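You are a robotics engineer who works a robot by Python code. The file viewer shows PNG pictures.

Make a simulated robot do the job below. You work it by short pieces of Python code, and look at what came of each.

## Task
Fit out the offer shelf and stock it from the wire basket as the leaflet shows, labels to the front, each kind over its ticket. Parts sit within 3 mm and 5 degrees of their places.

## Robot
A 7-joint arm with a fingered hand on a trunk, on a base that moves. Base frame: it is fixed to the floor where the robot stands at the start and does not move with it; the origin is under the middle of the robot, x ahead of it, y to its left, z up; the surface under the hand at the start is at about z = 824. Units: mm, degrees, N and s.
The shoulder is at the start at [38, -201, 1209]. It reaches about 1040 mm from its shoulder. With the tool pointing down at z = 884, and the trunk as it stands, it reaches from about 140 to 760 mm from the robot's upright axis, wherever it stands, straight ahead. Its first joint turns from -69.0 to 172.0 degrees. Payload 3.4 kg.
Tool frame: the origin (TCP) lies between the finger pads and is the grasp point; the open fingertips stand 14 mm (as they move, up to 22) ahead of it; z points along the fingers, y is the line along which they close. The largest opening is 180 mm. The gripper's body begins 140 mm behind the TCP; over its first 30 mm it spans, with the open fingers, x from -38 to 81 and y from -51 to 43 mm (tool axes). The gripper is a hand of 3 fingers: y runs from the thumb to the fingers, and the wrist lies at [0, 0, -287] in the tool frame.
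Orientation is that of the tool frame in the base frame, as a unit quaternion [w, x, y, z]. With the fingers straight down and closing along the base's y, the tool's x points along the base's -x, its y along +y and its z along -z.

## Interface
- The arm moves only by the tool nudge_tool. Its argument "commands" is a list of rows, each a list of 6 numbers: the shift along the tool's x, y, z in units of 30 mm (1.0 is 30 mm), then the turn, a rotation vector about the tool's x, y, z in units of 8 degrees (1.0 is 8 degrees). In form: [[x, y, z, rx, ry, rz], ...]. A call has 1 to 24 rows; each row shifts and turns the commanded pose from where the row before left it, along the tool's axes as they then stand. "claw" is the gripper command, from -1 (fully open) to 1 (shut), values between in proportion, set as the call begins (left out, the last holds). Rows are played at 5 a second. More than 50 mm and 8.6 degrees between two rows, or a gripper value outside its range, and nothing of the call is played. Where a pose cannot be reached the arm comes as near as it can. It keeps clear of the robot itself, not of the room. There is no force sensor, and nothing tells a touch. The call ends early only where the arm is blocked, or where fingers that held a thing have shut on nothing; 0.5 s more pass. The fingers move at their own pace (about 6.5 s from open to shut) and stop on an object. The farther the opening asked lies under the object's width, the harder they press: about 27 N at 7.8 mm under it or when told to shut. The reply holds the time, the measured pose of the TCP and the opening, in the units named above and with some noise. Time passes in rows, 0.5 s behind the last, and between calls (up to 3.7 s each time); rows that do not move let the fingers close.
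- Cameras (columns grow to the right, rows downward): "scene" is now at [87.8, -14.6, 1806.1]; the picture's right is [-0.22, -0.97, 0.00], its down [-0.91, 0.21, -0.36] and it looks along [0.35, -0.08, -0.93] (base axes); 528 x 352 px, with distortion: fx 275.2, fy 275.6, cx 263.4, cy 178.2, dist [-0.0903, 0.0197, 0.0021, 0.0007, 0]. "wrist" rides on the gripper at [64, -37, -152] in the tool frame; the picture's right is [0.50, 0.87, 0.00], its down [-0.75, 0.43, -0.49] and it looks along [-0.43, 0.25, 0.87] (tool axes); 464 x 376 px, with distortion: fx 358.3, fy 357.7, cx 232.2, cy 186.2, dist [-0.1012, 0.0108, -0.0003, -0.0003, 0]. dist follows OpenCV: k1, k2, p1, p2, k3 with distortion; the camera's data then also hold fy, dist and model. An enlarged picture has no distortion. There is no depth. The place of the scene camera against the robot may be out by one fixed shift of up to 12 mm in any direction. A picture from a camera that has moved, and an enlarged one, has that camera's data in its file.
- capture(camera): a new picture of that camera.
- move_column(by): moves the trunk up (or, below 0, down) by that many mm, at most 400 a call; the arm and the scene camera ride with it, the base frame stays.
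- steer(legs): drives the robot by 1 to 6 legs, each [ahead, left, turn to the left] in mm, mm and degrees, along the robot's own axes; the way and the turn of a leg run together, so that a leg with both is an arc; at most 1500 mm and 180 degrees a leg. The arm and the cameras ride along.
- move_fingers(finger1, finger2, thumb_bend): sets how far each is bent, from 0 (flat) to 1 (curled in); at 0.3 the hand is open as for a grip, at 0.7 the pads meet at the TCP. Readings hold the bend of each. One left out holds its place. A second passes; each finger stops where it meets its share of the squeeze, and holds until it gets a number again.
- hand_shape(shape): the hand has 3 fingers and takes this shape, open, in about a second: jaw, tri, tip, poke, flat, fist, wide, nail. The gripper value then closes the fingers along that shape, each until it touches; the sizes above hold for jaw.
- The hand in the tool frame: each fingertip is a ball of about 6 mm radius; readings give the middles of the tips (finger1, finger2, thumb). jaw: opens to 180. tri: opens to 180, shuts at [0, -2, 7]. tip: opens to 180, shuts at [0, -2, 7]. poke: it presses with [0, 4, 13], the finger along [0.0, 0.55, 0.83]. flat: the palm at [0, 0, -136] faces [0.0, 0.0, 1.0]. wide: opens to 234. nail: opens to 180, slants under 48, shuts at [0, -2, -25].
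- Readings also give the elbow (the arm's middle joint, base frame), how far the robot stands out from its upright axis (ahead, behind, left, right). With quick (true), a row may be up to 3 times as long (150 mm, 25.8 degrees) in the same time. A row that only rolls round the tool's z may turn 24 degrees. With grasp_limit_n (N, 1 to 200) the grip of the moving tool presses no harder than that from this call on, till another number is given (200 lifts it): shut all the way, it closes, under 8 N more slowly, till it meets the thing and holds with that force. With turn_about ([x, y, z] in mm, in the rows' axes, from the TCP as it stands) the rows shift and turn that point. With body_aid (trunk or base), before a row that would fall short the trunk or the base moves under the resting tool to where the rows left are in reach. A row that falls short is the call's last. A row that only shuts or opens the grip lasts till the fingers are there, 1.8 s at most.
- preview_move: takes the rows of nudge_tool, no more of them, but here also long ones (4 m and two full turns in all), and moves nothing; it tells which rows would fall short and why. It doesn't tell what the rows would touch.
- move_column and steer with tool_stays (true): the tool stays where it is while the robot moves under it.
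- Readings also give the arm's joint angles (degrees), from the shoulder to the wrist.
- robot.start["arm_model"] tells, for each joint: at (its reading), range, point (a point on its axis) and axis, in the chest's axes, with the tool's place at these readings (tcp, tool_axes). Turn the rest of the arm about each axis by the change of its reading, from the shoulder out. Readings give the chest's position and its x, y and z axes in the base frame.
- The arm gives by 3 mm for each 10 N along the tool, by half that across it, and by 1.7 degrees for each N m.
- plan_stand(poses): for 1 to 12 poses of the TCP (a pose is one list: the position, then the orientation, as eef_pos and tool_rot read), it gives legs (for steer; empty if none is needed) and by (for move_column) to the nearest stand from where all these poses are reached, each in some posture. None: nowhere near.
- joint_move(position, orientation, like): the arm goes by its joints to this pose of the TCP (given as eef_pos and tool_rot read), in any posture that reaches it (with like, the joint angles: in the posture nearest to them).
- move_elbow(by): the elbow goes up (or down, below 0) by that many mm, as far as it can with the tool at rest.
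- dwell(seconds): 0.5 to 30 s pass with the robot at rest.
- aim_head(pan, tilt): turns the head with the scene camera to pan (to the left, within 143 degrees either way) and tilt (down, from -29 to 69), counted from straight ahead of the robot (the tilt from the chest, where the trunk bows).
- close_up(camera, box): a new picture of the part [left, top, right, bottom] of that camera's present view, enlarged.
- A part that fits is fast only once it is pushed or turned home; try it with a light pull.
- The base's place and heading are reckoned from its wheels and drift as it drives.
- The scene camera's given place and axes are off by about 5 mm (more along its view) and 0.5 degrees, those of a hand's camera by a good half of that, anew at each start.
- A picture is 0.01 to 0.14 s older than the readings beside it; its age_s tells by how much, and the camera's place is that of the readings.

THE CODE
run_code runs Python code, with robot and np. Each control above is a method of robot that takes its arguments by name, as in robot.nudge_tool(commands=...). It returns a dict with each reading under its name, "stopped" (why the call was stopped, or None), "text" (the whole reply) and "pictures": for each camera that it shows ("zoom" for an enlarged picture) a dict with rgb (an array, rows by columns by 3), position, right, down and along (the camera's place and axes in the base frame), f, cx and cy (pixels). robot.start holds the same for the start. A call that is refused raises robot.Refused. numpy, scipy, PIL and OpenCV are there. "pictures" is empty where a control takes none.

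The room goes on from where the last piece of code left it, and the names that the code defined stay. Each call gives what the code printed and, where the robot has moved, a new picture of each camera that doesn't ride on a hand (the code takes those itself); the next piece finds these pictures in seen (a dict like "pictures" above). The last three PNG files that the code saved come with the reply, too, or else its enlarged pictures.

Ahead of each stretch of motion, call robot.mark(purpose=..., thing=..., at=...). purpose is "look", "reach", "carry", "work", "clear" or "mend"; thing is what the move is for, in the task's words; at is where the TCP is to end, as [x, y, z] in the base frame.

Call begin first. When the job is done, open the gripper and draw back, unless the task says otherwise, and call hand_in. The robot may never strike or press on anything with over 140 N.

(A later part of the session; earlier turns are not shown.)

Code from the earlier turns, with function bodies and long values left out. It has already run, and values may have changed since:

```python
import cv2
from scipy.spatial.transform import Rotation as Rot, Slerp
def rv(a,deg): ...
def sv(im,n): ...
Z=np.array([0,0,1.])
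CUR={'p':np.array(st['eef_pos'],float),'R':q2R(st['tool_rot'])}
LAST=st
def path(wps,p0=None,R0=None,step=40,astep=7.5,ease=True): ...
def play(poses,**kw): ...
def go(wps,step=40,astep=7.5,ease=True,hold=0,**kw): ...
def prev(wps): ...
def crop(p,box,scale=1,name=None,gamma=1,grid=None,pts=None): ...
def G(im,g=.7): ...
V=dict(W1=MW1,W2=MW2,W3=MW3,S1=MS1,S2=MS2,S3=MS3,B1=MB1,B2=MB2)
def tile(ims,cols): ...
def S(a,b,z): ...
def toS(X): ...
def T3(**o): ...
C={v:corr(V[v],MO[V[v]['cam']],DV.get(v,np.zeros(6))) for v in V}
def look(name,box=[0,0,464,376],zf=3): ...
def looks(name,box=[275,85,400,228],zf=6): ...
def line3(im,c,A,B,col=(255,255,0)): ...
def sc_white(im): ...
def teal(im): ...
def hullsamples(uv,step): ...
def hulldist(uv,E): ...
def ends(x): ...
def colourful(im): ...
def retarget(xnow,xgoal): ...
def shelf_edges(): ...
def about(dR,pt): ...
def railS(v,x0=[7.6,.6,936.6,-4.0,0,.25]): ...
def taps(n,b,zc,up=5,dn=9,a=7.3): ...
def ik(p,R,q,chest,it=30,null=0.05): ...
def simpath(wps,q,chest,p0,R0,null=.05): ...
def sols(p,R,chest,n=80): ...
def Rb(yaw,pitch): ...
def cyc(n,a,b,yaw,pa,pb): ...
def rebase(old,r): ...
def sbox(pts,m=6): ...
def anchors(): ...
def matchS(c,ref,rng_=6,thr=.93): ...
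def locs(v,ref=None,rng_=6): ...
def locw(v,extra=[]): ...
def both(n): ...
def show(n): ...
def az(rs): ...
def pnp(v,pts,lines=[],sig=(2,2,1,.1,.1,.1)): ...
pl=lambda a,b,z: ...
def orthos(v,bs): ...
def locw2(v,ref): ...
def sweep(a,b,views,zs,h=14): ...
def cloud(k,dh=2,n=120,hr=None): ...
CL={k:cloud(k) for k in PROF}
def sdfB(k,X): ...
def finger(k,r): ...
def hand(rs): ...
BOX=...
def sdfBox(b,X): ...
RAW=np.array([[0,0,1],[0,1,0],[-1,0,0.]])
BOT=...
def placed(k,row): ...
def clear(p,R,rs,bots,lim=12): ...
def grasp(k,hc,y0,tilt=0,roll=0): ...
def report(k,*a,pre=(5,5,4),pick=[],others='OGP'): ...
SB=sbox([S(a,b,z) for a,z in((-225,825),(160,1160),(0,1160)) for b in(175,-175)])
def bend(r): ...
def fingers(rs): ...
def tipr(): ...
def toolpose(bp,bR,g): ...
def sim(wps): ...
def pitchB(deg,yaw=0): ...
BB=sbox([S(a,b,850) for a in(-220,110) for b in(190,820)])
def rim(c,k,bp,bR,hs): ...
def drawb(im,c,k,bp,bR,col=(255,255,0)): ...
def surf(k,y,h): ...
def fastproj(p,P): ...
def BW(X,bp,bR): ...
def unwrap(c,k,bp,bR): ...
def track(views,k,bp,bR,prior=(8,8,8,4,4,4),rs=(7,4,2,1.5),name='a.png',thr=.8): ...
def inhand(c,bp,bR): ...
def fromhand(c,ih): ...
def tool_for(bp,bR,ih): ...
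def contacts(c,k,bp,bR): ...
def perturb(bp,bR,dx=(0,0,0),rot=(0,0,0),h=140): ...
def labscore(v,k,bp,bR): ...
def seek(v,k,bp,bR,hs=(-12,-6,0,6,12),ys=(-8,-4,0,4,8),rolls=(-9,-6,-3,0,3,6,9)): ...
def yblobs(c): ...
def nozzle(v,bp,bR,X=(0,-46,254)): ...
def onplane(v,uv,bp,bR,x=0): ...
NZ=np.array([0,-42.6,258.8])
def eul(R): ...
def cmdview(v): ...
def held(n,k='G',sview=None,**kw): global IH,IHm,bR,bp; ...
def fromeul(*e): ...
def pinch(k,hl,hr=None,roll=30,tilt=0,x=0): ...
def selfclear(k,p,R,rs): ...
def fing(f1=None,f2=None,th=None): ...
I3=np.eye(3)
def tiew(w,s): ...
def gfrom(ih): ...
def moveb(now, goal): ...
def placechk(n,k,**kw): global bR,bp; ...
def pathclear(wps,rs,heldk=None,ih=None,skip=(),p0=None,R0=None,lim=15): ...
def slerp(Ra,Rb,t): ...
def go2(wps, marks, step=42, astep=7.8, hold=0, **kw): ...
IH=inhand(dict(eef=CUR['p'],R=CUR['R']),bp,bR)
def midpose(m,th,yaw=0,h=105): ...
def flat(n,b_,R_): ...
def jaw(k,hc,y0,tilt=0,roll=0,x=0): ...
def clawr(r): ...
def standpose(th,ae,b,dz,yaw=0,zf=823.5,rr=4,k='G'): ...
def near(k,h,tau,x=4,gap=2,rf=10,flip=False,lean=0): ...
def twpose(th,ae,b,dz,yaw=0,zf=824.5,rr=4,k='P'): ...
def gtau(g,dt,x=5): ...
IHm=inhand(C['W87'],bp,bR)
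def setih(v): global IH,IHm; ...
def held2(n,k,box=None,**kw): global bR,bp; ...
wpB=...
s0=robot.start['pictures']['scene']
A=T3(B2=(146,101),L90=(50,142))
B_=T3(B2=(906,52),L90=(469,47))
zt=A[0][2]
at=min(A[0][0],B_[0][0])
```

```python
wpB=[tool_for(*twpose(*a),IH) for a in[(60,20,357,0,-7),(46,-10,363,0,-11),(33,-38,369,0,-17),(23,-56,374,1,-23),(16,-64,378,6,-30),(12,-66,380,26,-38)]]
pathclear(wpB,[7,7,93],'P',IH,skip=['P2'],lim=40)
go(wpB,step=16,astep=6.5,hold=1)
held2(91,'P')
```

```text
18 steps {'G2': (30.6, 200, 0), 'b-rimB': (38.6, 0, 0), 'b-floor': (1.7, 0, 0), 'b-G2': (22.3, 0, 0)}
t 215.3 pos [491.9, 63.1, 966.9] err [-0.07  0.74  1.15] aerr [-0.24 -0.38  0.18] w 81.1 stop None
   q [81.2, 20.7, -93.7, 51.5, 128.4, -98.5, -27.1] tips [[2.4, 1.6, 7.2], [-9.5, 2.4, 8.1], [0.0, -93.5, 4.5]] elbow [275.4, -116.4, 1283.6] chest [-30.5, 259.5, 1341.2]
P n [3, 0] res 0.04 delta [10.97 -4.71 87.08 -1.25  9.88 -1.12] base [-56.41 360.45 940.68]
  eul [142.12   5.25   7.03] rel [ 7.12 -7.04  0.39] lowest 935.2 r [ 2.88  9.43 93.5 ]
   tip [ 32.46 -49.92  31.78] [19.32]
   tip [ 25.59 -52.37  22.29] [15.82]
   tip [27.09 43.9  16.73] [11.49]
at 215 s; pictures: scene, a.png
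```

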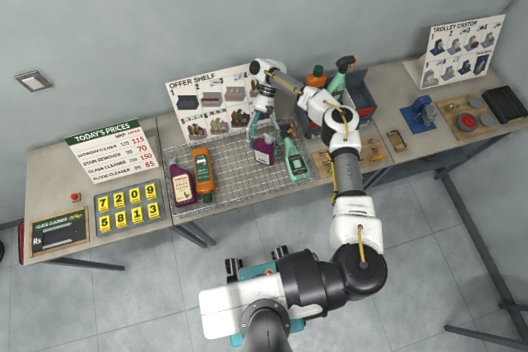

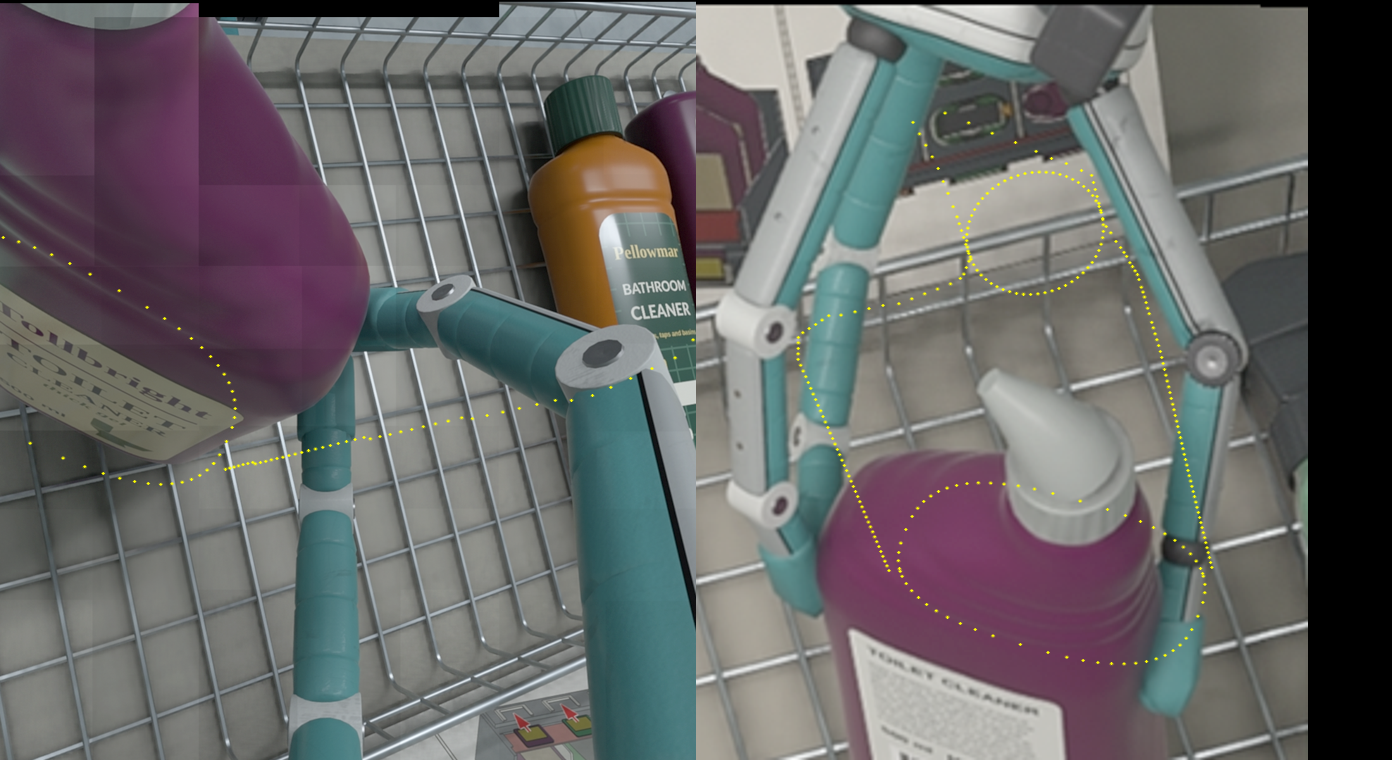

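```python
def pivot(bp,bR,d,c=(6,0,110)):
    R=bR@rv([0,1,0],d);return bp+bR@c-R@np.array(c,float),R
def seekp(v,k,b0,R0_,c=(6,0,110),rng=np.arange(-24,13,1.)):
    sc=[(labscore(v,k,*pivot(b0,R0_,d,c)),d) for d in rng];print('pivot',max(sc));return pivot(b0,R0_,max(sc)[1],c)
b0,R0_=seekp('W91','P',*fromhand(C['W91'],IHm))
bp,bR=track(['W91','B91'],'P',b0,R0_,prior=(2,2,1,1,1,1),rs=(4,2,1.5));print(eul(bR),(CL['P']@bR.T+bp)[:,2].min());contacts(C['W91'],'P',bp,bR)
```

```text
pivot (np.float64(0.33796722398985285), np.float64(-9.0))
P n [179, 0] res 0.07 delta [ 0.06 -1.16 -1.35 -0.81  1.89 -2.14] base [-68.29 375.12 849.95]
[140.12   2.33   1.73] 848.3692165677423
   tip [ 13.35 -45.1  115.13] [2.38]
   tip [  6.05 -46.92 105.83] [1.51]
   tip [  4.52  49.46 108.97] [3.9]
at 215 s; pictures: a.png
```

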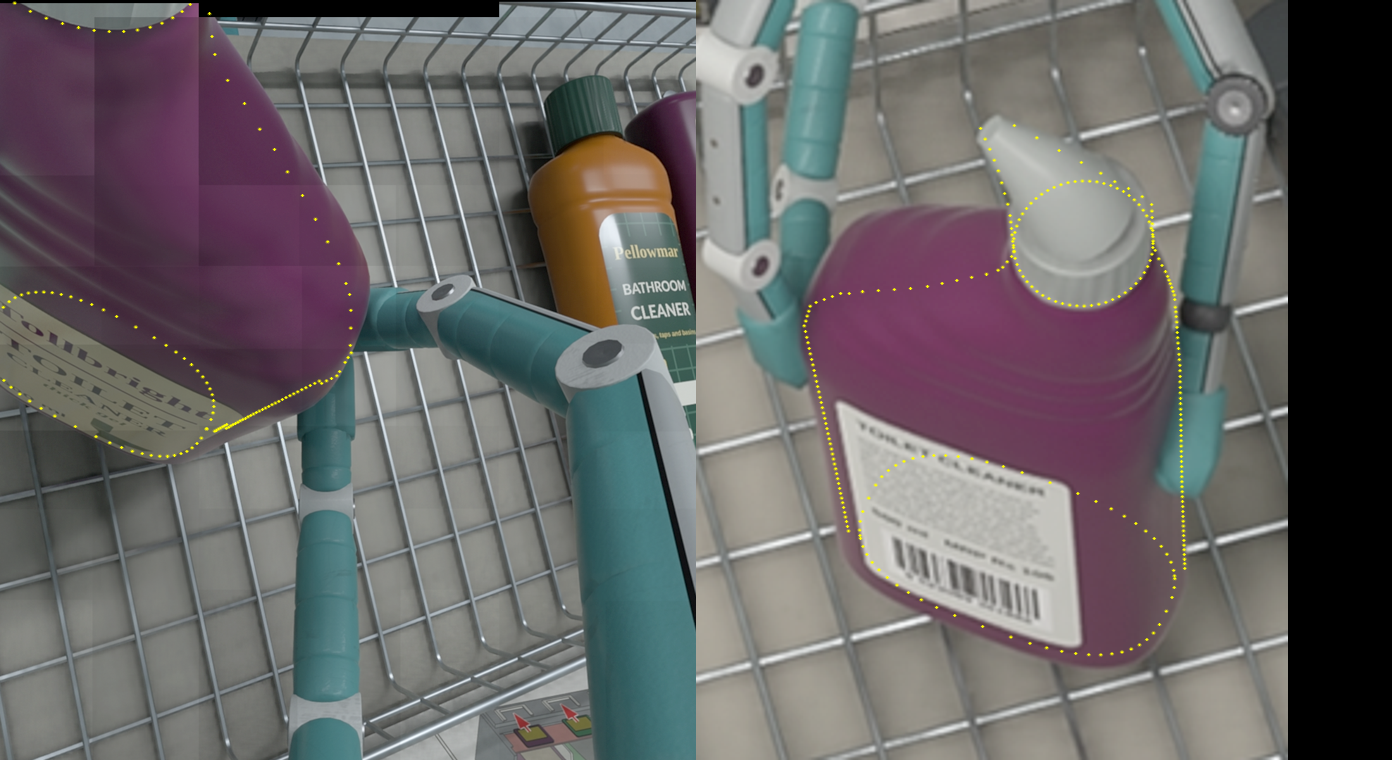

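```python
setih('W91')
wp=[tool_for(np.array(x,float),fromeul(y,p,r),IH) for x,y,p,r in [((-56,362,902),118,1.5,1),((-38,290,952),88,1,.5),((-25,150,972),56,.5,0),((-15,10,975),26,0,0),((22,-92,974),5,0,0),((60,-107,970),0,0,0),((100,-107,964),0,0,0),((114,-106,958),0,0,0)]]
pathclear(wp,[7,7,93],'P',IH,skip=['P2'],lim=25);sim(wp);r=prev(wp)
```

```text
59 steps {'b-divL': (20.5, 0, 35), 'b-divR': (11.8, 0, 58), 'b-G1': (15.1, 0, 58), 'b-wallR': (23.0, 0, 58), 'b-back': (15.4, 0, 58)}
0          [ 85.  34. -92.  64. 135. -87. -10.] err 0.0 worst 0.0 elbow [-267.  124. 1307.]
1          [ 90.  54. -94.  80. 136. -70.  10.] err 0.0 worst 0.0 elbow [-356.   26. 1337.]
2          [ 95.  73. -98.  88. 130. -55.  28.] err 0.0 worst 0.0 elbow [-466.  -32. 1346.]
3          [  97.   84. -102.   91.  115.  -42.   52.] err 0.0 worst 0.0 elbow [-540.  -49. 1342.]
4          [  97.   82. -105.   85.   99.  -34.   75.] err 0.0 worst 0.0 elbow [-529.  -48. 1341.]
5          [  96.   77. -106.   79.   95.  -32.   83.] err 0.0 worst 0.0 elbow [-493.  -40. 1343.]
6          [  94.   69. -105.   69.  101.  -32.   78.] err 0.0 worst 0.0 elbow [-447.  -25. 1342.]
7          [  93.   67. -105.   66.  103.  -31.   76.] err 0.0 worst 0.0 elbow [-430.  -18. 1340.]
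every row is in reach
fingertips at the last pose, as now bent (base frame): [[580.0, -524.0, 1077.0], [572.0, -526.0, 1067.0], [585.0, -429.0, 1070.0]]
at 215 s; pictures: scene
```

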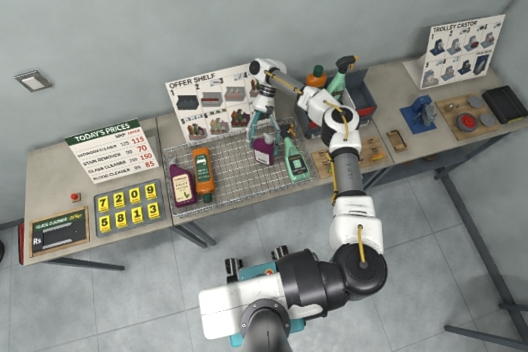

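```python
go(wp,step=40,astep=7.5,hold=1)
def placechk(n,k,c=None,prior=(3,3,2,2,2,2)):
    global bp,bR
    s,w='S%d'%n,'W%d'%n
    looks(s,SB);look(w);locs(s);tiew(w,s);b0,R0_=fromhand(C[w],IHm);print('pred',b0,eul(R0_))
    if c is not None: b0,R0_=seekp(w,k,b0,R0_,c,np.arange(-10,8,.5))
    kp=[(v,NZ,nozzle(v,b0,R0_,NZ)) for v in(w,s)] if k=='G' else []
    sv(G(C[s]['rgb']),'b.png')
    b1,R1=track([w],k,b0,R0_,kp=kp[:1],name=None,prior=prior,rs=(4,2,1.5));print('  wrist eul',eul(R1))
    bp,bR=track([w,s],k,b1,R1,kp=kp,prior=prior,rs=(4,2,1.5));print('  both eul',eul(bR));contacts(C[w],k,bp,bR);return b1,R1
b1,R1=placechk(92,'P',c=(6,0,110))
```

```text
t 220.7 pos [573.5, -523.5, 1077.8] err [ 0.41 -0.22  2.28] aerr [-0.22  0.01  0.02] w 81.2 stop None
   q [95.8, 67.6, -108.0, 68.3, 100.8, -30.9, 79.0] tips [[2.4, 1.6, 7.2], [-8.4, 2.4, 8.1], [0.2, -95.0, 4.4]] elbow [41.1, -306.0, 1347.6] chest [-32.8, 255.2, 1339.7]
loc S92 15 shift px [-0.75  2.65] res 0.07848346248238158
  tie [ 2.47 -0.48  0.45]
pred [ 116.19 -105.75  960.31] [-0.05 -0.34 -0.19]
pivot (np.float64(0.7704877167712889), np.float64(1.5))
P n [188] res 0.07 delta [ 0.    0.21 -0.12  0.07 -0.59  0.1 ] base [ 114.24 -105.44  960.35]
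  wrist eul [ 0.05  0.58 -0.12]
P n [18, 201] res 0.10 delta [ 0.14  0.46  3.2   0.06 -0.21  0.22] base [ 114.71 -104.89  963.55]
  both eul [ 0.27  0.37 -0.07]
   tip [ 13.19 -45.78 112.15] [2.65]
   tip [  6.73 -47.49 103.58] [2.15]
   tip [  4.94  50.32 105.8 ] [4.66]
at 221 s; pictures: scene, b.png, a.png
```

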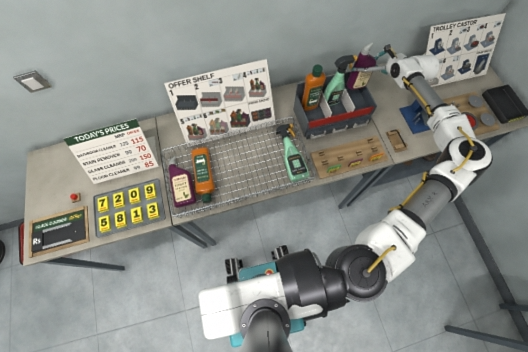

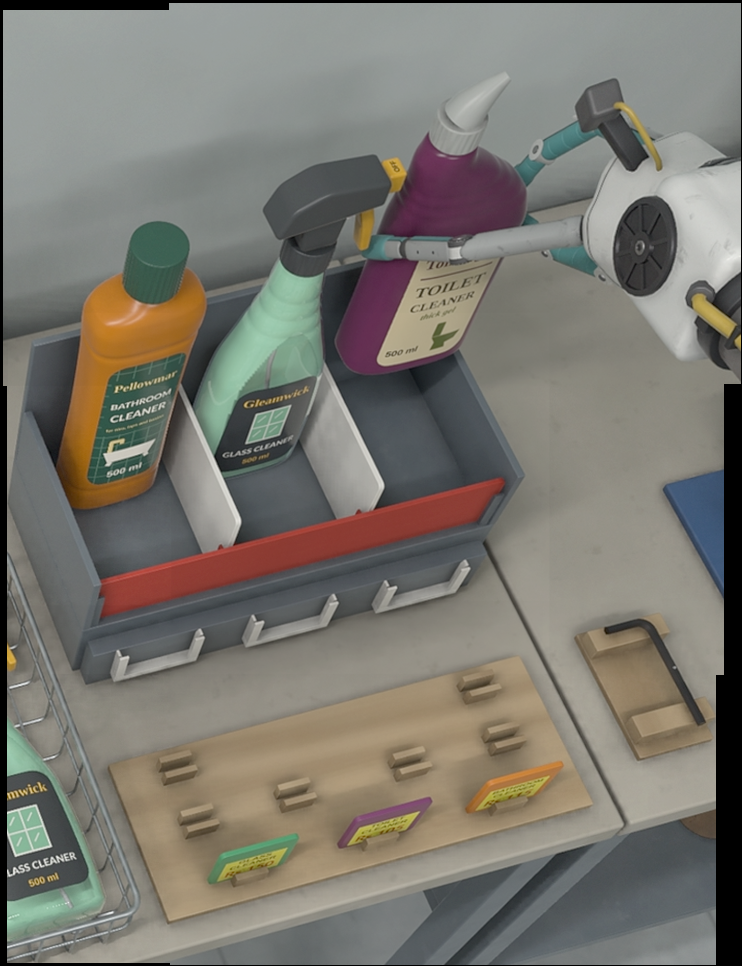

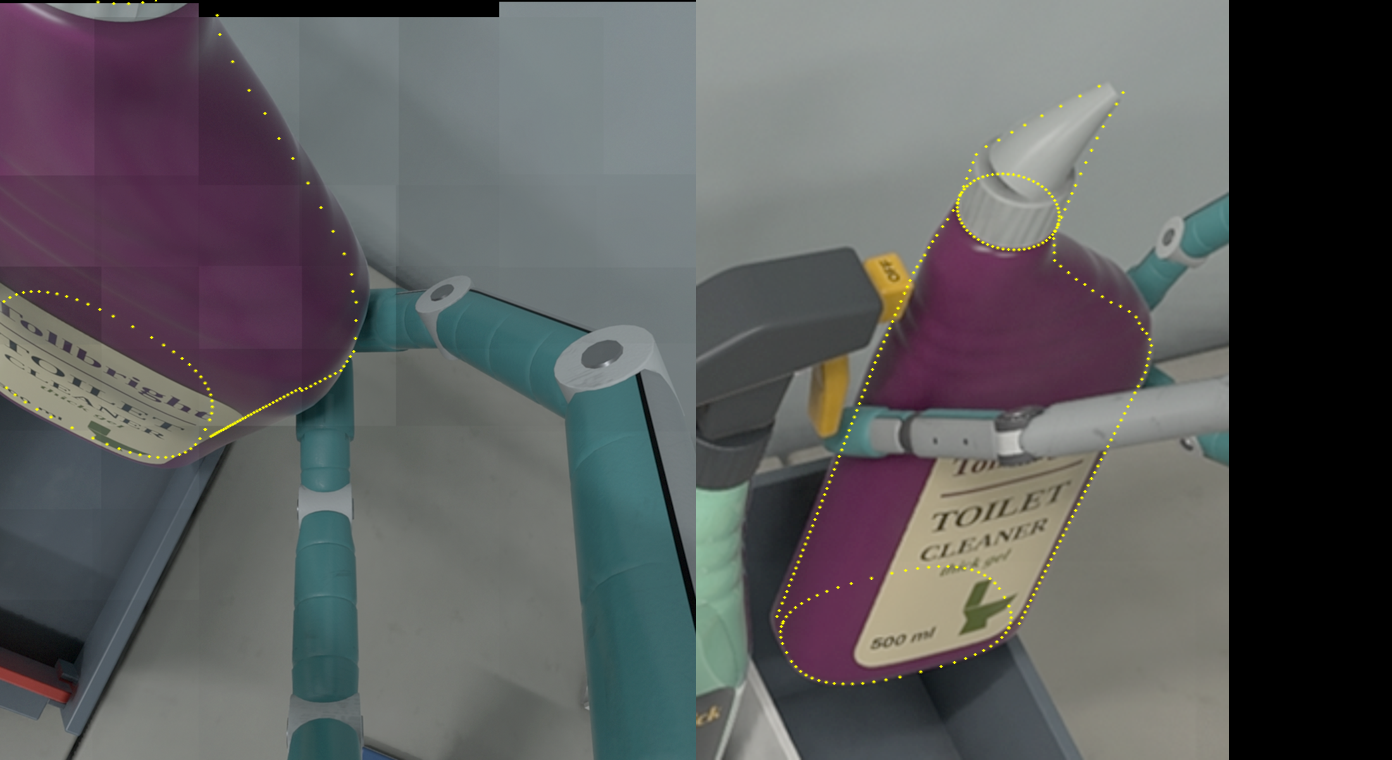

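```python
IHm=inhand(C['W92'],b1,R1)
now=(np.array([115,-105.3,961.3]),fromeul(.1,.5,-.1))
wp=[moveb(now,(np.array([116,-106.3,z]),I3)) for z in(948,890,880)]
ps=path(wp[:2],step=24)+path(wp[2:],*wp[1],step=5,ease=False)
play(ps)
b1,R1=placechk(93,'P',c=(6,0,110))
```

```text
t 222.4 pos [573.6, -526.2, 995.2] err [ 0.77 -1.73  1.01] aerr [-0.07 -0.11  0.23] w 81.2 stop None
   q [84.2, 64.4, -103.8, 62.2, 107.7, -23.5, 70.7] tips [[2.4, 1.6, 7.2], [-8.4, 2.4, 8.1], [0.2, -95.0, 4.4]] elbow [59.0, -302.4, 1315.1] chest [-33.0, 255.2, 1339.7]
loc S93 16 shift px [-0.86  2.71] res 0.0883865702084563
  tie [ 2.41 -0.76  0.4 ]
pred [ 116.72 -108.37  877.82] [ 0.17 -0.08  0.07]
pivot (np.float64(0.8579212590185848), np.float64(0.0))
P n [177] res 0.07 delta [ 0.08  0.17  0.17  0.01 -0.18  0.35] base [ 117.08 -108.18  877.99]
  wrist eul [ 0.51 -0.26  0.08]
P n [44, 169] res 0.11 delta [ 0.35  0.16  1.39  0.17 -0.42 -0.25] base [ 118.1  -107.76  879.39]
  both eul [ 0.26 -0.69  0.25]
   tip [ 13.15 -45.59 113.79] [2.46]
   tip [  6.62 -47.32 105.27] [2.05]
   tip [  4.65  50.48 107.3 ] [4.85]
at 222 s; pictures: scene, b.png, a.png
```

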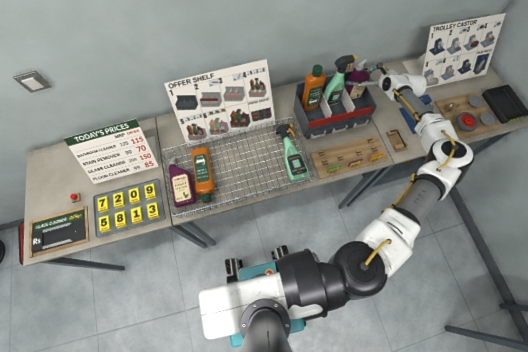

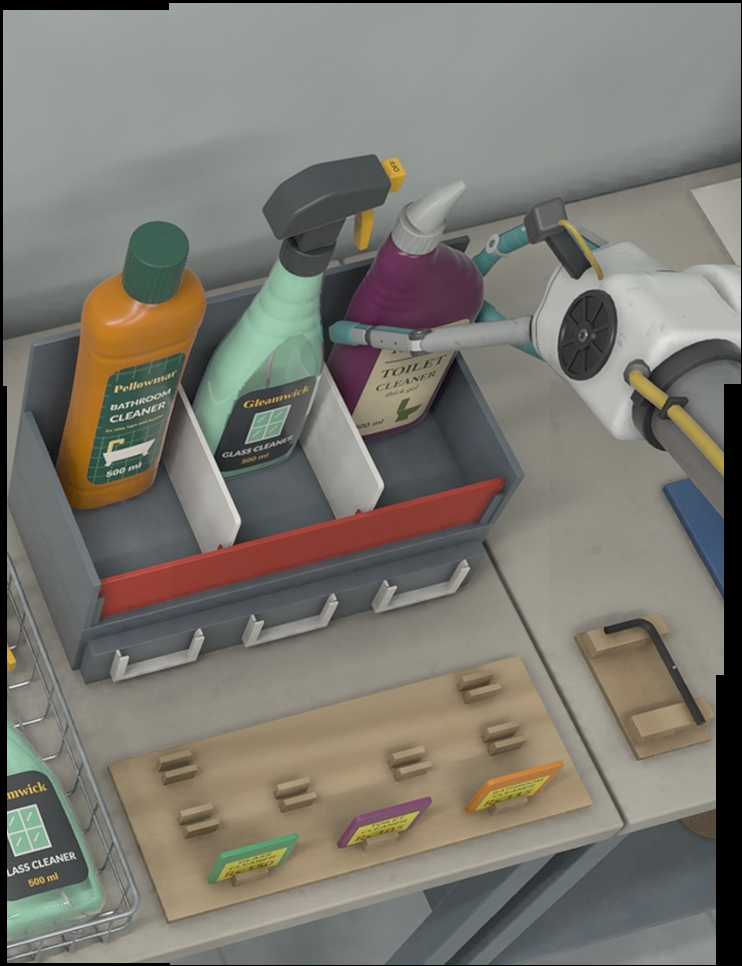

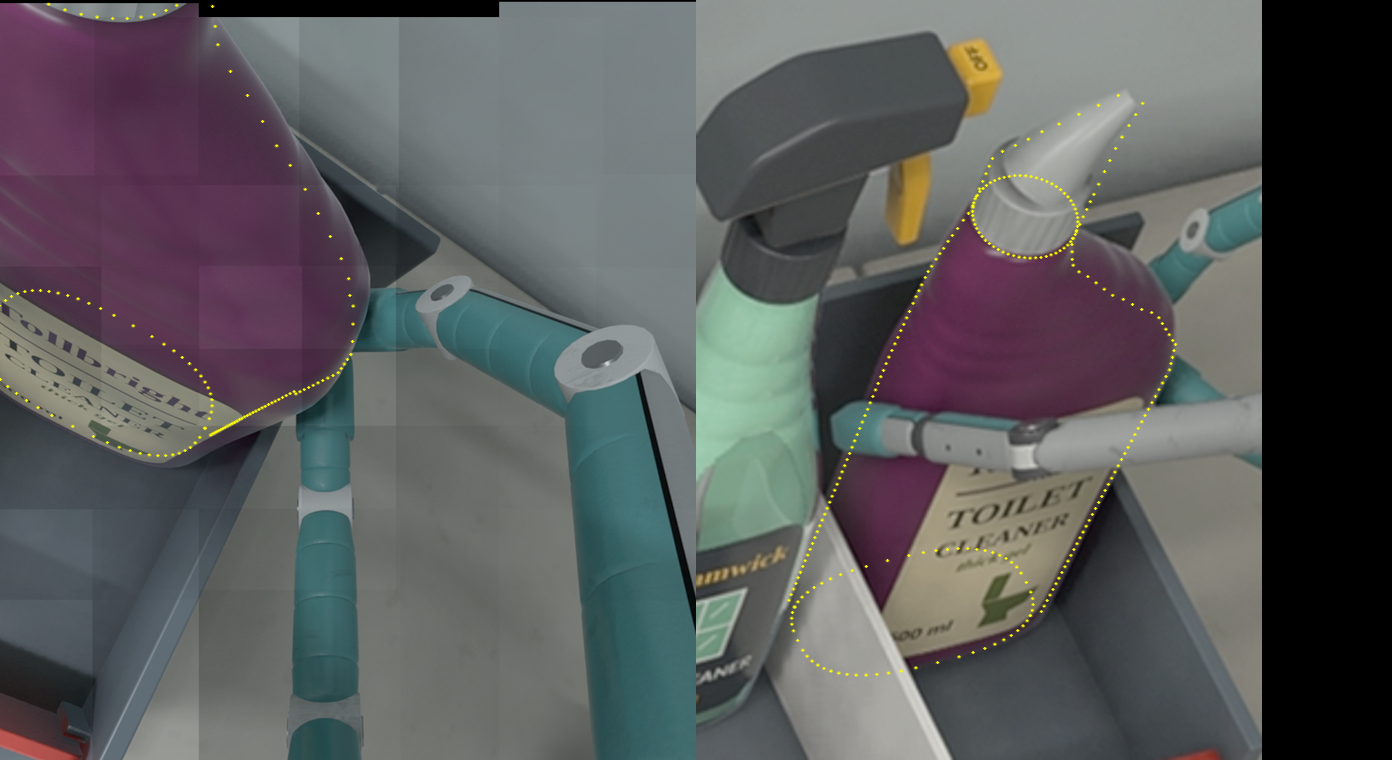

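```python
p0=toS(CUR['p']);Rc=CUR['R']
robot.mark(purpose='clear',thing='toilet cleaner bottle',at=S(*(p0+[-70,0,45])).round(0).tolist())
IHm=inhand(C['W93'],b1,R1)
fing(f1=19,f2=19,th=100)
b1,R1=placechk(94,'P',c=(6,0,110))
BOT['P2']=('P',np.array([115,-107,880.]),I3)
for tau in(30,36,42):
    gG=near('G',91,tau,x=6,gap=8,rf=19);_,b_,R_=BOT['G2'];print(tau,gG[0],gG[2],clear(b_+R_@gG[0],R_@gG[1],[19,19,gG[2]],{'G2':BOT['G2']},lim=20))
    gh=near('G',91,tau,x=6,gap=-4,rf=7);print('    place',gh[2],clear(gh[0]+placed('G','f')[1]+[0,0,0],gh[1],[7,7,gh[2]+5],{n:BOT[n] for n in('G1','O2','P2')},lim=20),clear(gh[0]+placed('G','f')[1]+[0,6,0],gh[1],[7,7,gh[2]+11],{},lim=20))
```

```text
t 224.7 pos [572.8, -523.9, 995.5] err [-0.03  0.57  1.31] aerr [0.2  0.03 0.22] w 96.0 stop None
   q [84.0, 64.1, -103.2, 61.6, 108.3, -24.1, 70.2] tips [[17.3, 10.7, 7.0], [-16.9, 9.4, 8.3], [-0.6, -99.9, 5.4]] elbow [62.8, -299.0, 1312.9] chest [-33.9, 255.8, 1341.4]
   r [20.33 19.34 99.9 ]
loc S94 15 shift px [-0.86  2.65] res 0.07573600843483064
  tie [ 2.44 -0.68  0.59]
pred [ 116.06 -104.96  879.32] [ 0.48 -0.11  0.37]
pivot (np.float64(0.7461247913809027), np.float64(0.0))
P n [172] res 0.06 delta [ 0.29 -1.75 -1.43 -0.42  0.26 -1.85] base [ 115.95 -107.38  877.88]
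  wrist eul [-1.37  0.14 -0.06]
P n [32, 179] res 0.11 delta [-0.08  0.02  3.47  0.07 -0.41 -0.64] base [ 116.51 -107.25  881.36]
  both eul [-2.01 -0.27  0.02]
   tip [ 25.43 -50.85 124.53] [14.15]
   tip [  3.63 -53.13  98.21] [7.43]
   tip [  2.45  57.17 105.57] [11.37]
30 [ 0.8  47.75 94.  ] 96.5 [(-3.1, 'G2', 202), (1.2, 'rimR', 200), (3.4, 'floor', 100)]
    place 89.5 [(-1.0, 'divL', 5), (11.1, 'divR', 200)] [(2.3, 'divL', 3), (11.1, 'divR', 200)]
36 [ 1.15 47.75 94.53] 96.5 [(-3.0, 'G2', 202), (1.2, 'rimR', 200), (2.1, 'floor', 100)]
    place 89.5 [(3.1, 'divL', 5), (10.9, 'divR', 200)] [(4.3, 'divL', 2), (10.9, 'divR', 200)]
42 [ 1.54 47.5  95.01] 96.0 [(-3.1, 'G2', 202), (0.8, 'floor', 100), (1.4, 'rimR', 201)]
    place 89.5 [(6.1, 'divL', 2), (10.8, 'divR', 200)] [(5.6, 'divL', 1), (10.8, 'divR', 200)]
at 225 s; pictures: scene, b.png, a.png
```

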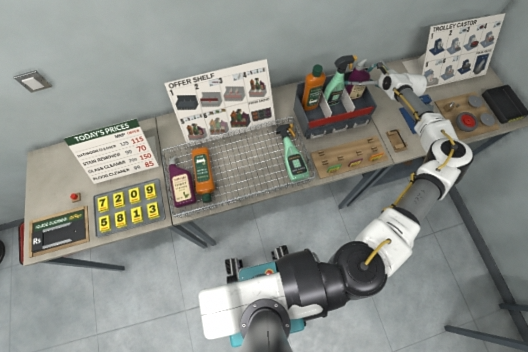

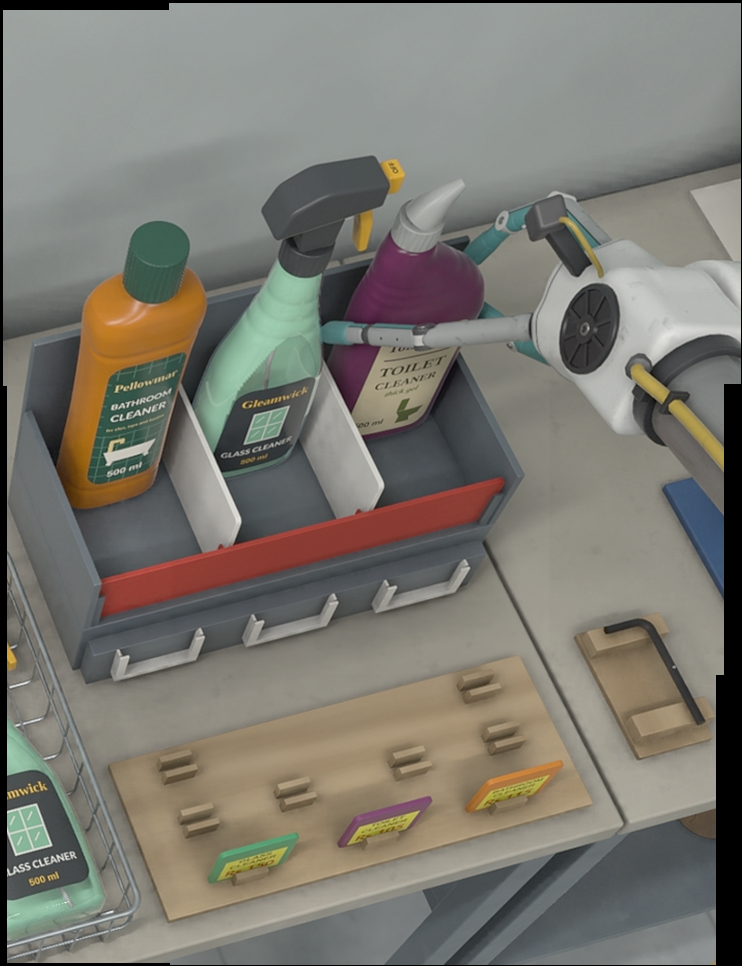

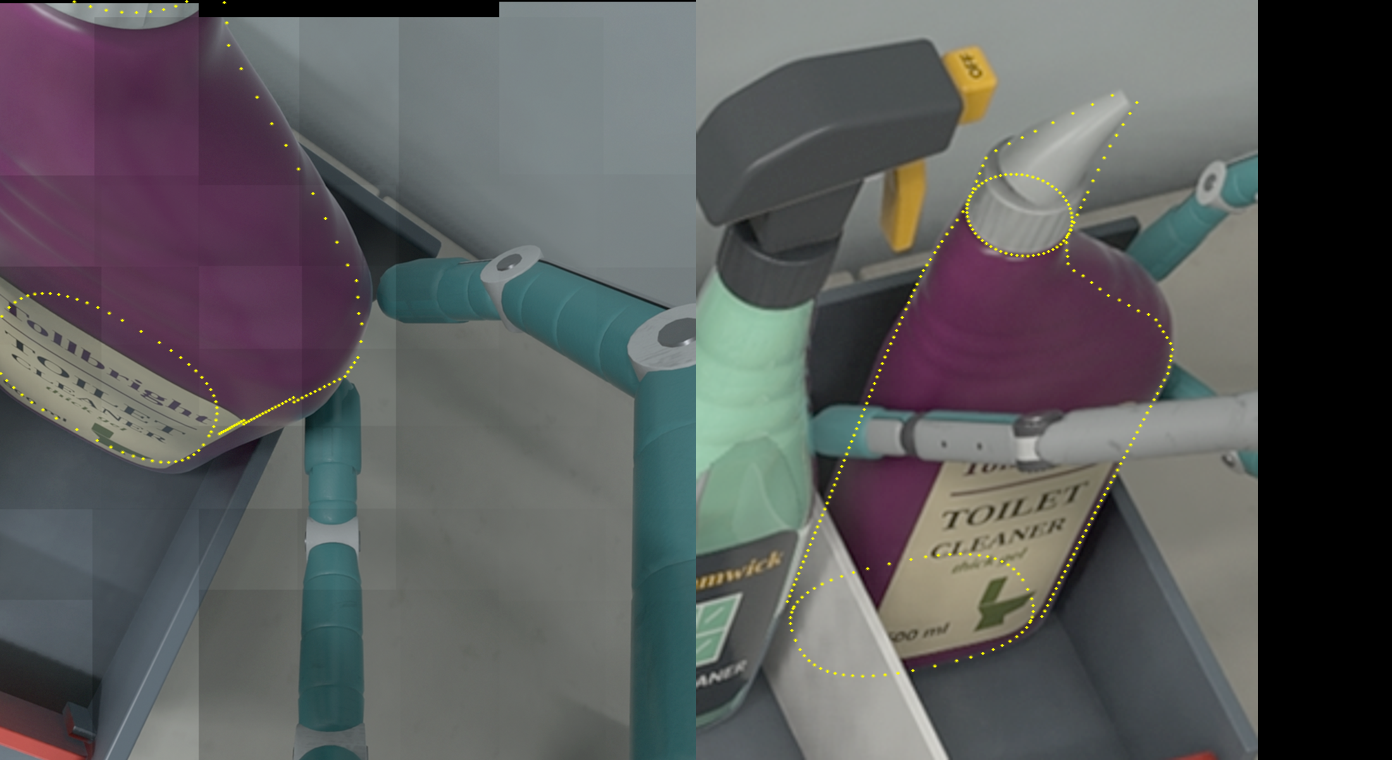

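```python
def standing(v,k,b0,yaw=0):
    global bp,bR
    b0=np.array(b0,float);R0_=rv(Z,yaw);kp=[(v,NZ,nozzle(v,b0,R0_,NZ))] if k=='G' else []
    b_,R_=track([v],k,b0,R0_,prior=(8,8,1e-4,1e-4,1e-4,6),kp=kp,name=None);print('   yaw',eul(R_));return b_,R_
standing('S93','G',[115,0,881]);standing('S94','G',[115,0,881]);standing('S94','O',[116,106,881]);standing('S94','P',[116,-107,881])
gG=near('G',91,36,x=5,gap=8,rf=19)
pg,Rg=toolpose(*BOT['G2'][1:],gG);print(toS(pg))
def yawed(R,d): return rv(Z,d)@R
Rg0=yawed(Rg,-180)
wpA=[(S(*(p0+[-3,-3,3])),Rc),(S(*(p0+[-30,-3,22])),Rc),(S(*(p0+[-75,-3,45])),Rc)]+[(S(*x),yawed(slerp(Rc,Rg0,t),y)) for x,y,t in[((-10,-110,1050),12,.15),((-25,10,1045),42,.4),((-35,150,1025),82,.7),((-55,260,985),125,1),((-70,300,935),165,1)]]+[(pg-Rg[:,2]*62,Rg)]
pathclear(wpA,[20,19,100],lim=25);sim(wpA+[(pg,Rg)]);r=prev(wpA+[(pg,Rg)])
```

```text
nozzle S93 d 2.4 area 199 [393.42 173.27]
G n [167] res 0.13 delta [-0.57 -0.12  0.    0.   -0.    1.18] base [114.43  -0.12 881.  ]
   yaw [ 1.18 -0.    0.  ]
  nozzle S94 d 1.2 area 197 [392.44 174.64]
G n [165] res 0.13 delta [-0.93  1.04  0.    0.   -0.    0.53] base [114.07   1.04 881.  ]
   yaw [ 0.53 -0.    0.  ]
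O n [244] res 0.15 delta [ 1.64 -0.61 -0.    0.   -0.    2.39] base [117.64 105.39 881.  ]
   yaw [ 2.39 -0.    0.  ]
P n [177] res 0.08 delta [ 0.4  -0.33 -0.   -0.   -0.   -1.82] base [ 116.4  -107.33  881.  ]
   yaw [-1.82 -0.   -0.  ]
[-106.95  300.4   847.65]
60 steps {'P2': (-1.2, 202, 0), 'G1': (8.5, 200, 0), 'back': (18.4, 0, 0), 'rimR': (12.2, 200, 59)}
0          [  83.   64. -103.   60.  109.  -24.   69.] err 0.0 worst 0.0 elbow [-417.  -13. 1308.]
1          [  88.   70. -107.   70.  103.  -23.   76.] err 0.0 worst 0.0 elbow [-452.  -30. 1323.]
2          [  94.   78. -111.   81.   94.  -24.   84.] err 0.0 worst 0.0 elbow [-507.  -47. 1334.]
3          [  97.   86. -108.   90.  105.  -34.   65.] err 0.0 worst 0.0 elbow [-559.  -55. 1335.]
4          [  97.   81. -105.   87.  125.  -51.   34.] err 0.0 worst 0.0 elbow [-523.  -51. 1340.]
5          [  93.   64. -102.   79.  133.  -71.    7.] err 0.0 worst 0.0 elbow [-416.  -14. 1342.]
6          [  89.   43. -102.   69.  128.  -87.  -17.] err 0.0 worst 0.0 elbow [-306.   71. 1326.]
7          [  84.   25. -103.   58.  118. -100.  -47.] err 0.0 worst 0.0 elbow [-243.  172. 1292.]
8          [  81.   19. -105.   53.  112. -101.  -60.] err 0.0 worst 0.0 elbow [-231.  213. 1269.]
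9          [  78.   23. -107.   61.  111.  -95.  -57.] err 0.0 worst 0.0 elbow [-245.  188. 1250.]
every row is in reach
fingertips at the last pose, as now bent (base frame): [[400.0, -32.0, 852.0], [427.0, -37.0, 831.0], [398.0, -143.0, 844.0]]
at 225 s; pictures: scene
```

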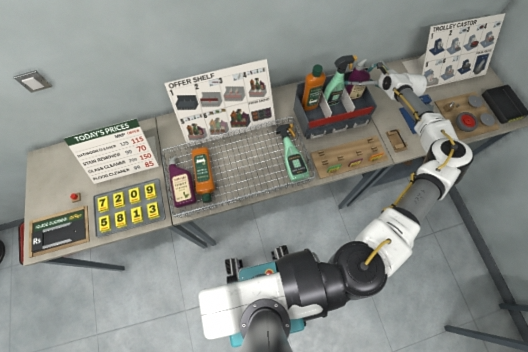

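```python
wpA[:3]=[(S(*(p0+[-3,-2.3,3])),Rc),(S(*(p0+[-30,-2.3,22])),Rc),(S(*(p0+[-75,-2.3,45])),Rc)]
go(wpA[:3],step=22)
robot.mark(purpose='reach',thing='glass cleaner bottle',at=pg.round(0).tolist())
go(wpA[3:],step=44,astep=8.2)
c=look('W95');looks('B95',BB)
bp,bR=track(['W95'],'G',*BOT['G2'][1:],prior=(8,8,8,.001,.001,4),rs=(9,7,4,2,1.5));print(Rot.from_matrix(bR@RAW.T).as_rotvec(degrees=True));contacts(c,'G',bp,bR)
q=crop(C['B95'],[640,0,1037,560],2.2);im=G(q['rgb']).copy();line3(im,q,S(-200,194,872),S(80,194,872),(255,0,0));sv(im,'b.png')
im=G(c['rgb']).copy();line3(im,c,S(-100,194,872),S(80,194,872),(255,0,0));sv(im,'c.png')
```

```text
t 226.6 pos [498.0, -513.6, 1044.4] err [-0.34  1.88  5.21] aerr [ 0.08 -0.12  0.17] w 96.0 stop None
   q [93.0, 79.3, -108.9, 82.7, 92.6, -25.5, 84.9] tips [[17.3, 10.7, 7.0], [-16.9, 9.4, 8.3], [-0.6, -99.9, 5.4]] elbow [-37.6, -319.9, 1337.3] chest [-34.4, 255.9, 1341.3]
t 231.7 pos [453.2, -47.1, 899.2] err [1.75 3.46 1.39] aerr [-0.38 -0.12 -0.11] w 96.0 stop None
   q [81.1, 20.2, -105.0, 55.6, 111.4, -100.8, -58.6] tips [[17.3, 10.7, 7.0], [-17.3, 9.6, 8.2], [-0.6, -99.9, 5.4]] elbow [277.5, -113.8, 1274.9] chest [-31.6, 259.3, 1341.8]
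G n [78] res 0.10 delta [-0.39  0.66 -1.74 -0.   -0.   -0.21] base [-202.01  254.18  846.06]
[-0.   -0.   -0.38]
   tip [-57.69  61.39 114.48] [50.82]
   tip [-36.49  60.24 141.84] [41.96]
   tip [-49.12 -49.22 130.18] [40.28]
at 232 s; pictures: scene, a.png, b.png, c.png
```

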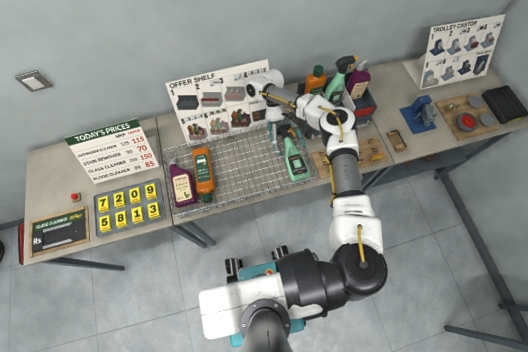

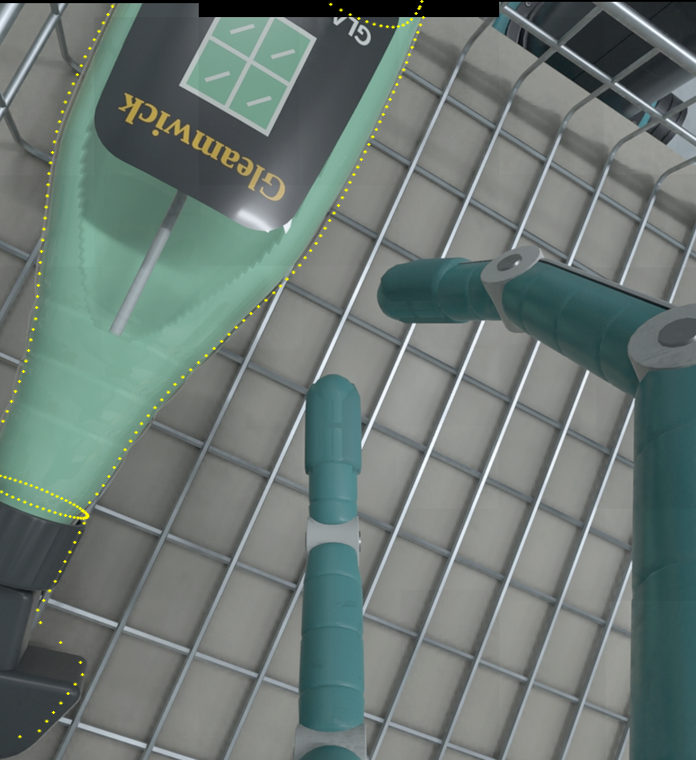

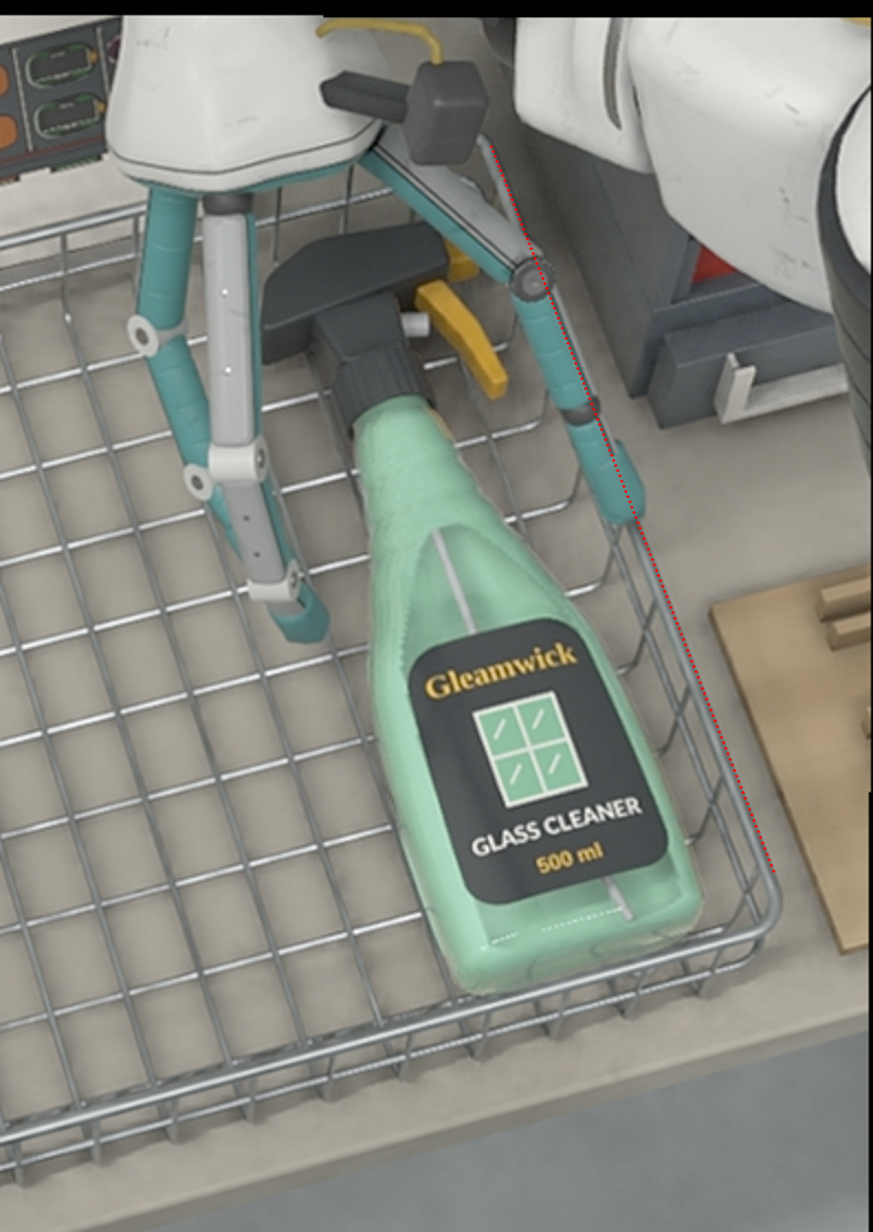

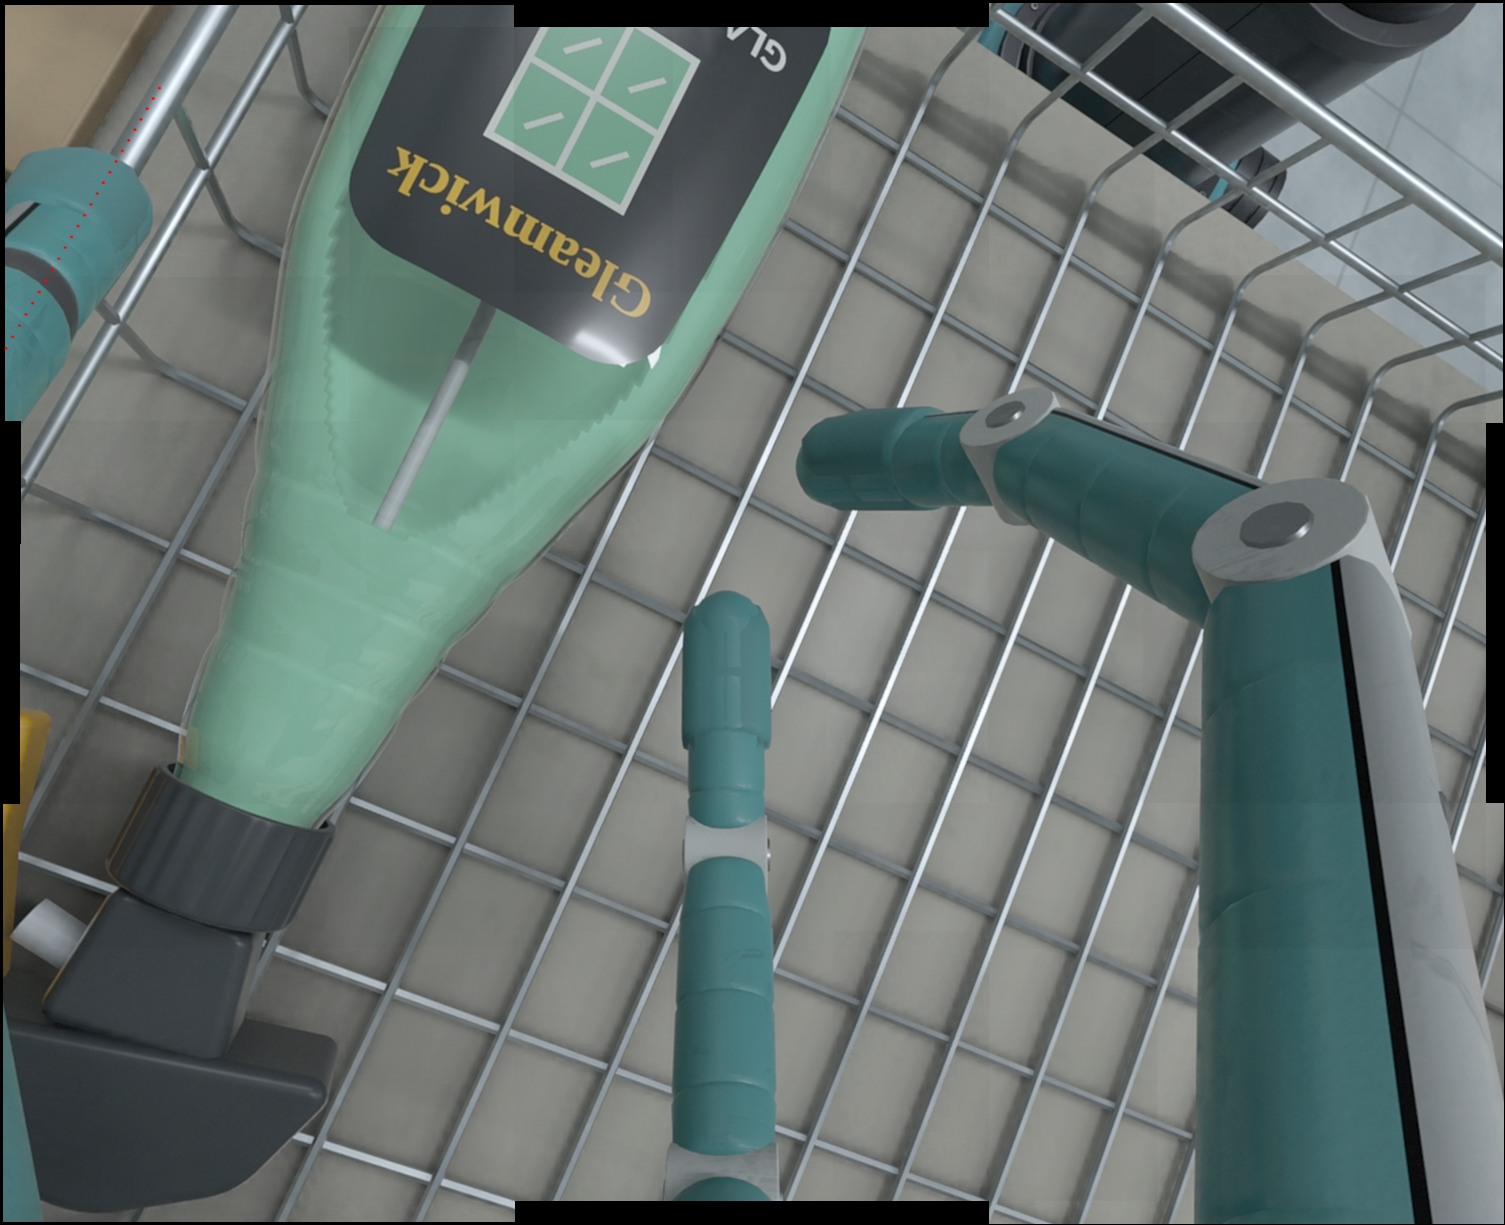

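```python
TH=np.array(LAST['fingertips'][2]);th0=toS(c['eef']+c['R']@TH);print(th0)
err=(c['eef']-CUR['p'])*.6
def thumbat(a,b,z,R): return S(a,b,z)-R@TH-err,R
a0=-202
wp=[thumbat(a0+123,209.5,873,Rg),thumbat(a0+117,210.5,857,Rg),thumbat(a0+110,214,850,yawed(Rg,3)),thumbat(a0+103,219,846,yawed(Rg,6))]
go(wp,step=9,astep=3)
c=look('W96');looks('B96',BB)
b0,R0_=seek('B96','G',bp,bR,hs=(-8,-4,0),ys=(5,10,15,20),rolls=(-12,-9,-6,-3,0))
bp,bR=track(['W96','B96'],'G',b0,R0_,prior=(8,8,8,.001,.001,4));print(Rot.from_matrix(bR@RAW.T).as_rotvec(degrees=True));contacts(c,'G',bp,bR)
```

```text
[-72.16 204.09 895.17]
t 234.0 pos [418.7, -28.6, 853.2] err [1.25 0.47 3.41] aerr [-0.6   0.01  0.23] w 95.9 stop None
   q [78.5, 21.7, -107.7, 64.9, 108.6, -95.9, -57.3] tips [[17.3, 10.7, 7.0], [-17.3, 9.6, 8.2], [-0.6, -99.9, 5.4]] elbow [269.8, -119.7, 1255.8] chest [-31.2, 259.8, 1341.0]
seek (np.float64(0.9560280228109371), 10, -4, -3)
G n [62, 189] res 0.06 delta [-0.2  -0.38  0.7  -0.   -0.   -2.13] base [-206.08  259.85  846.75]
[-0.   -0.    0.49]
   tip [-10.29  65.61  81.58] [23.19]
   tip [ 11.    66.91 108.86] [28.03]
   tip [ -2.19 -43.09 107.52] [3.77]
at 234 s; pictures: scene, a.png
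```

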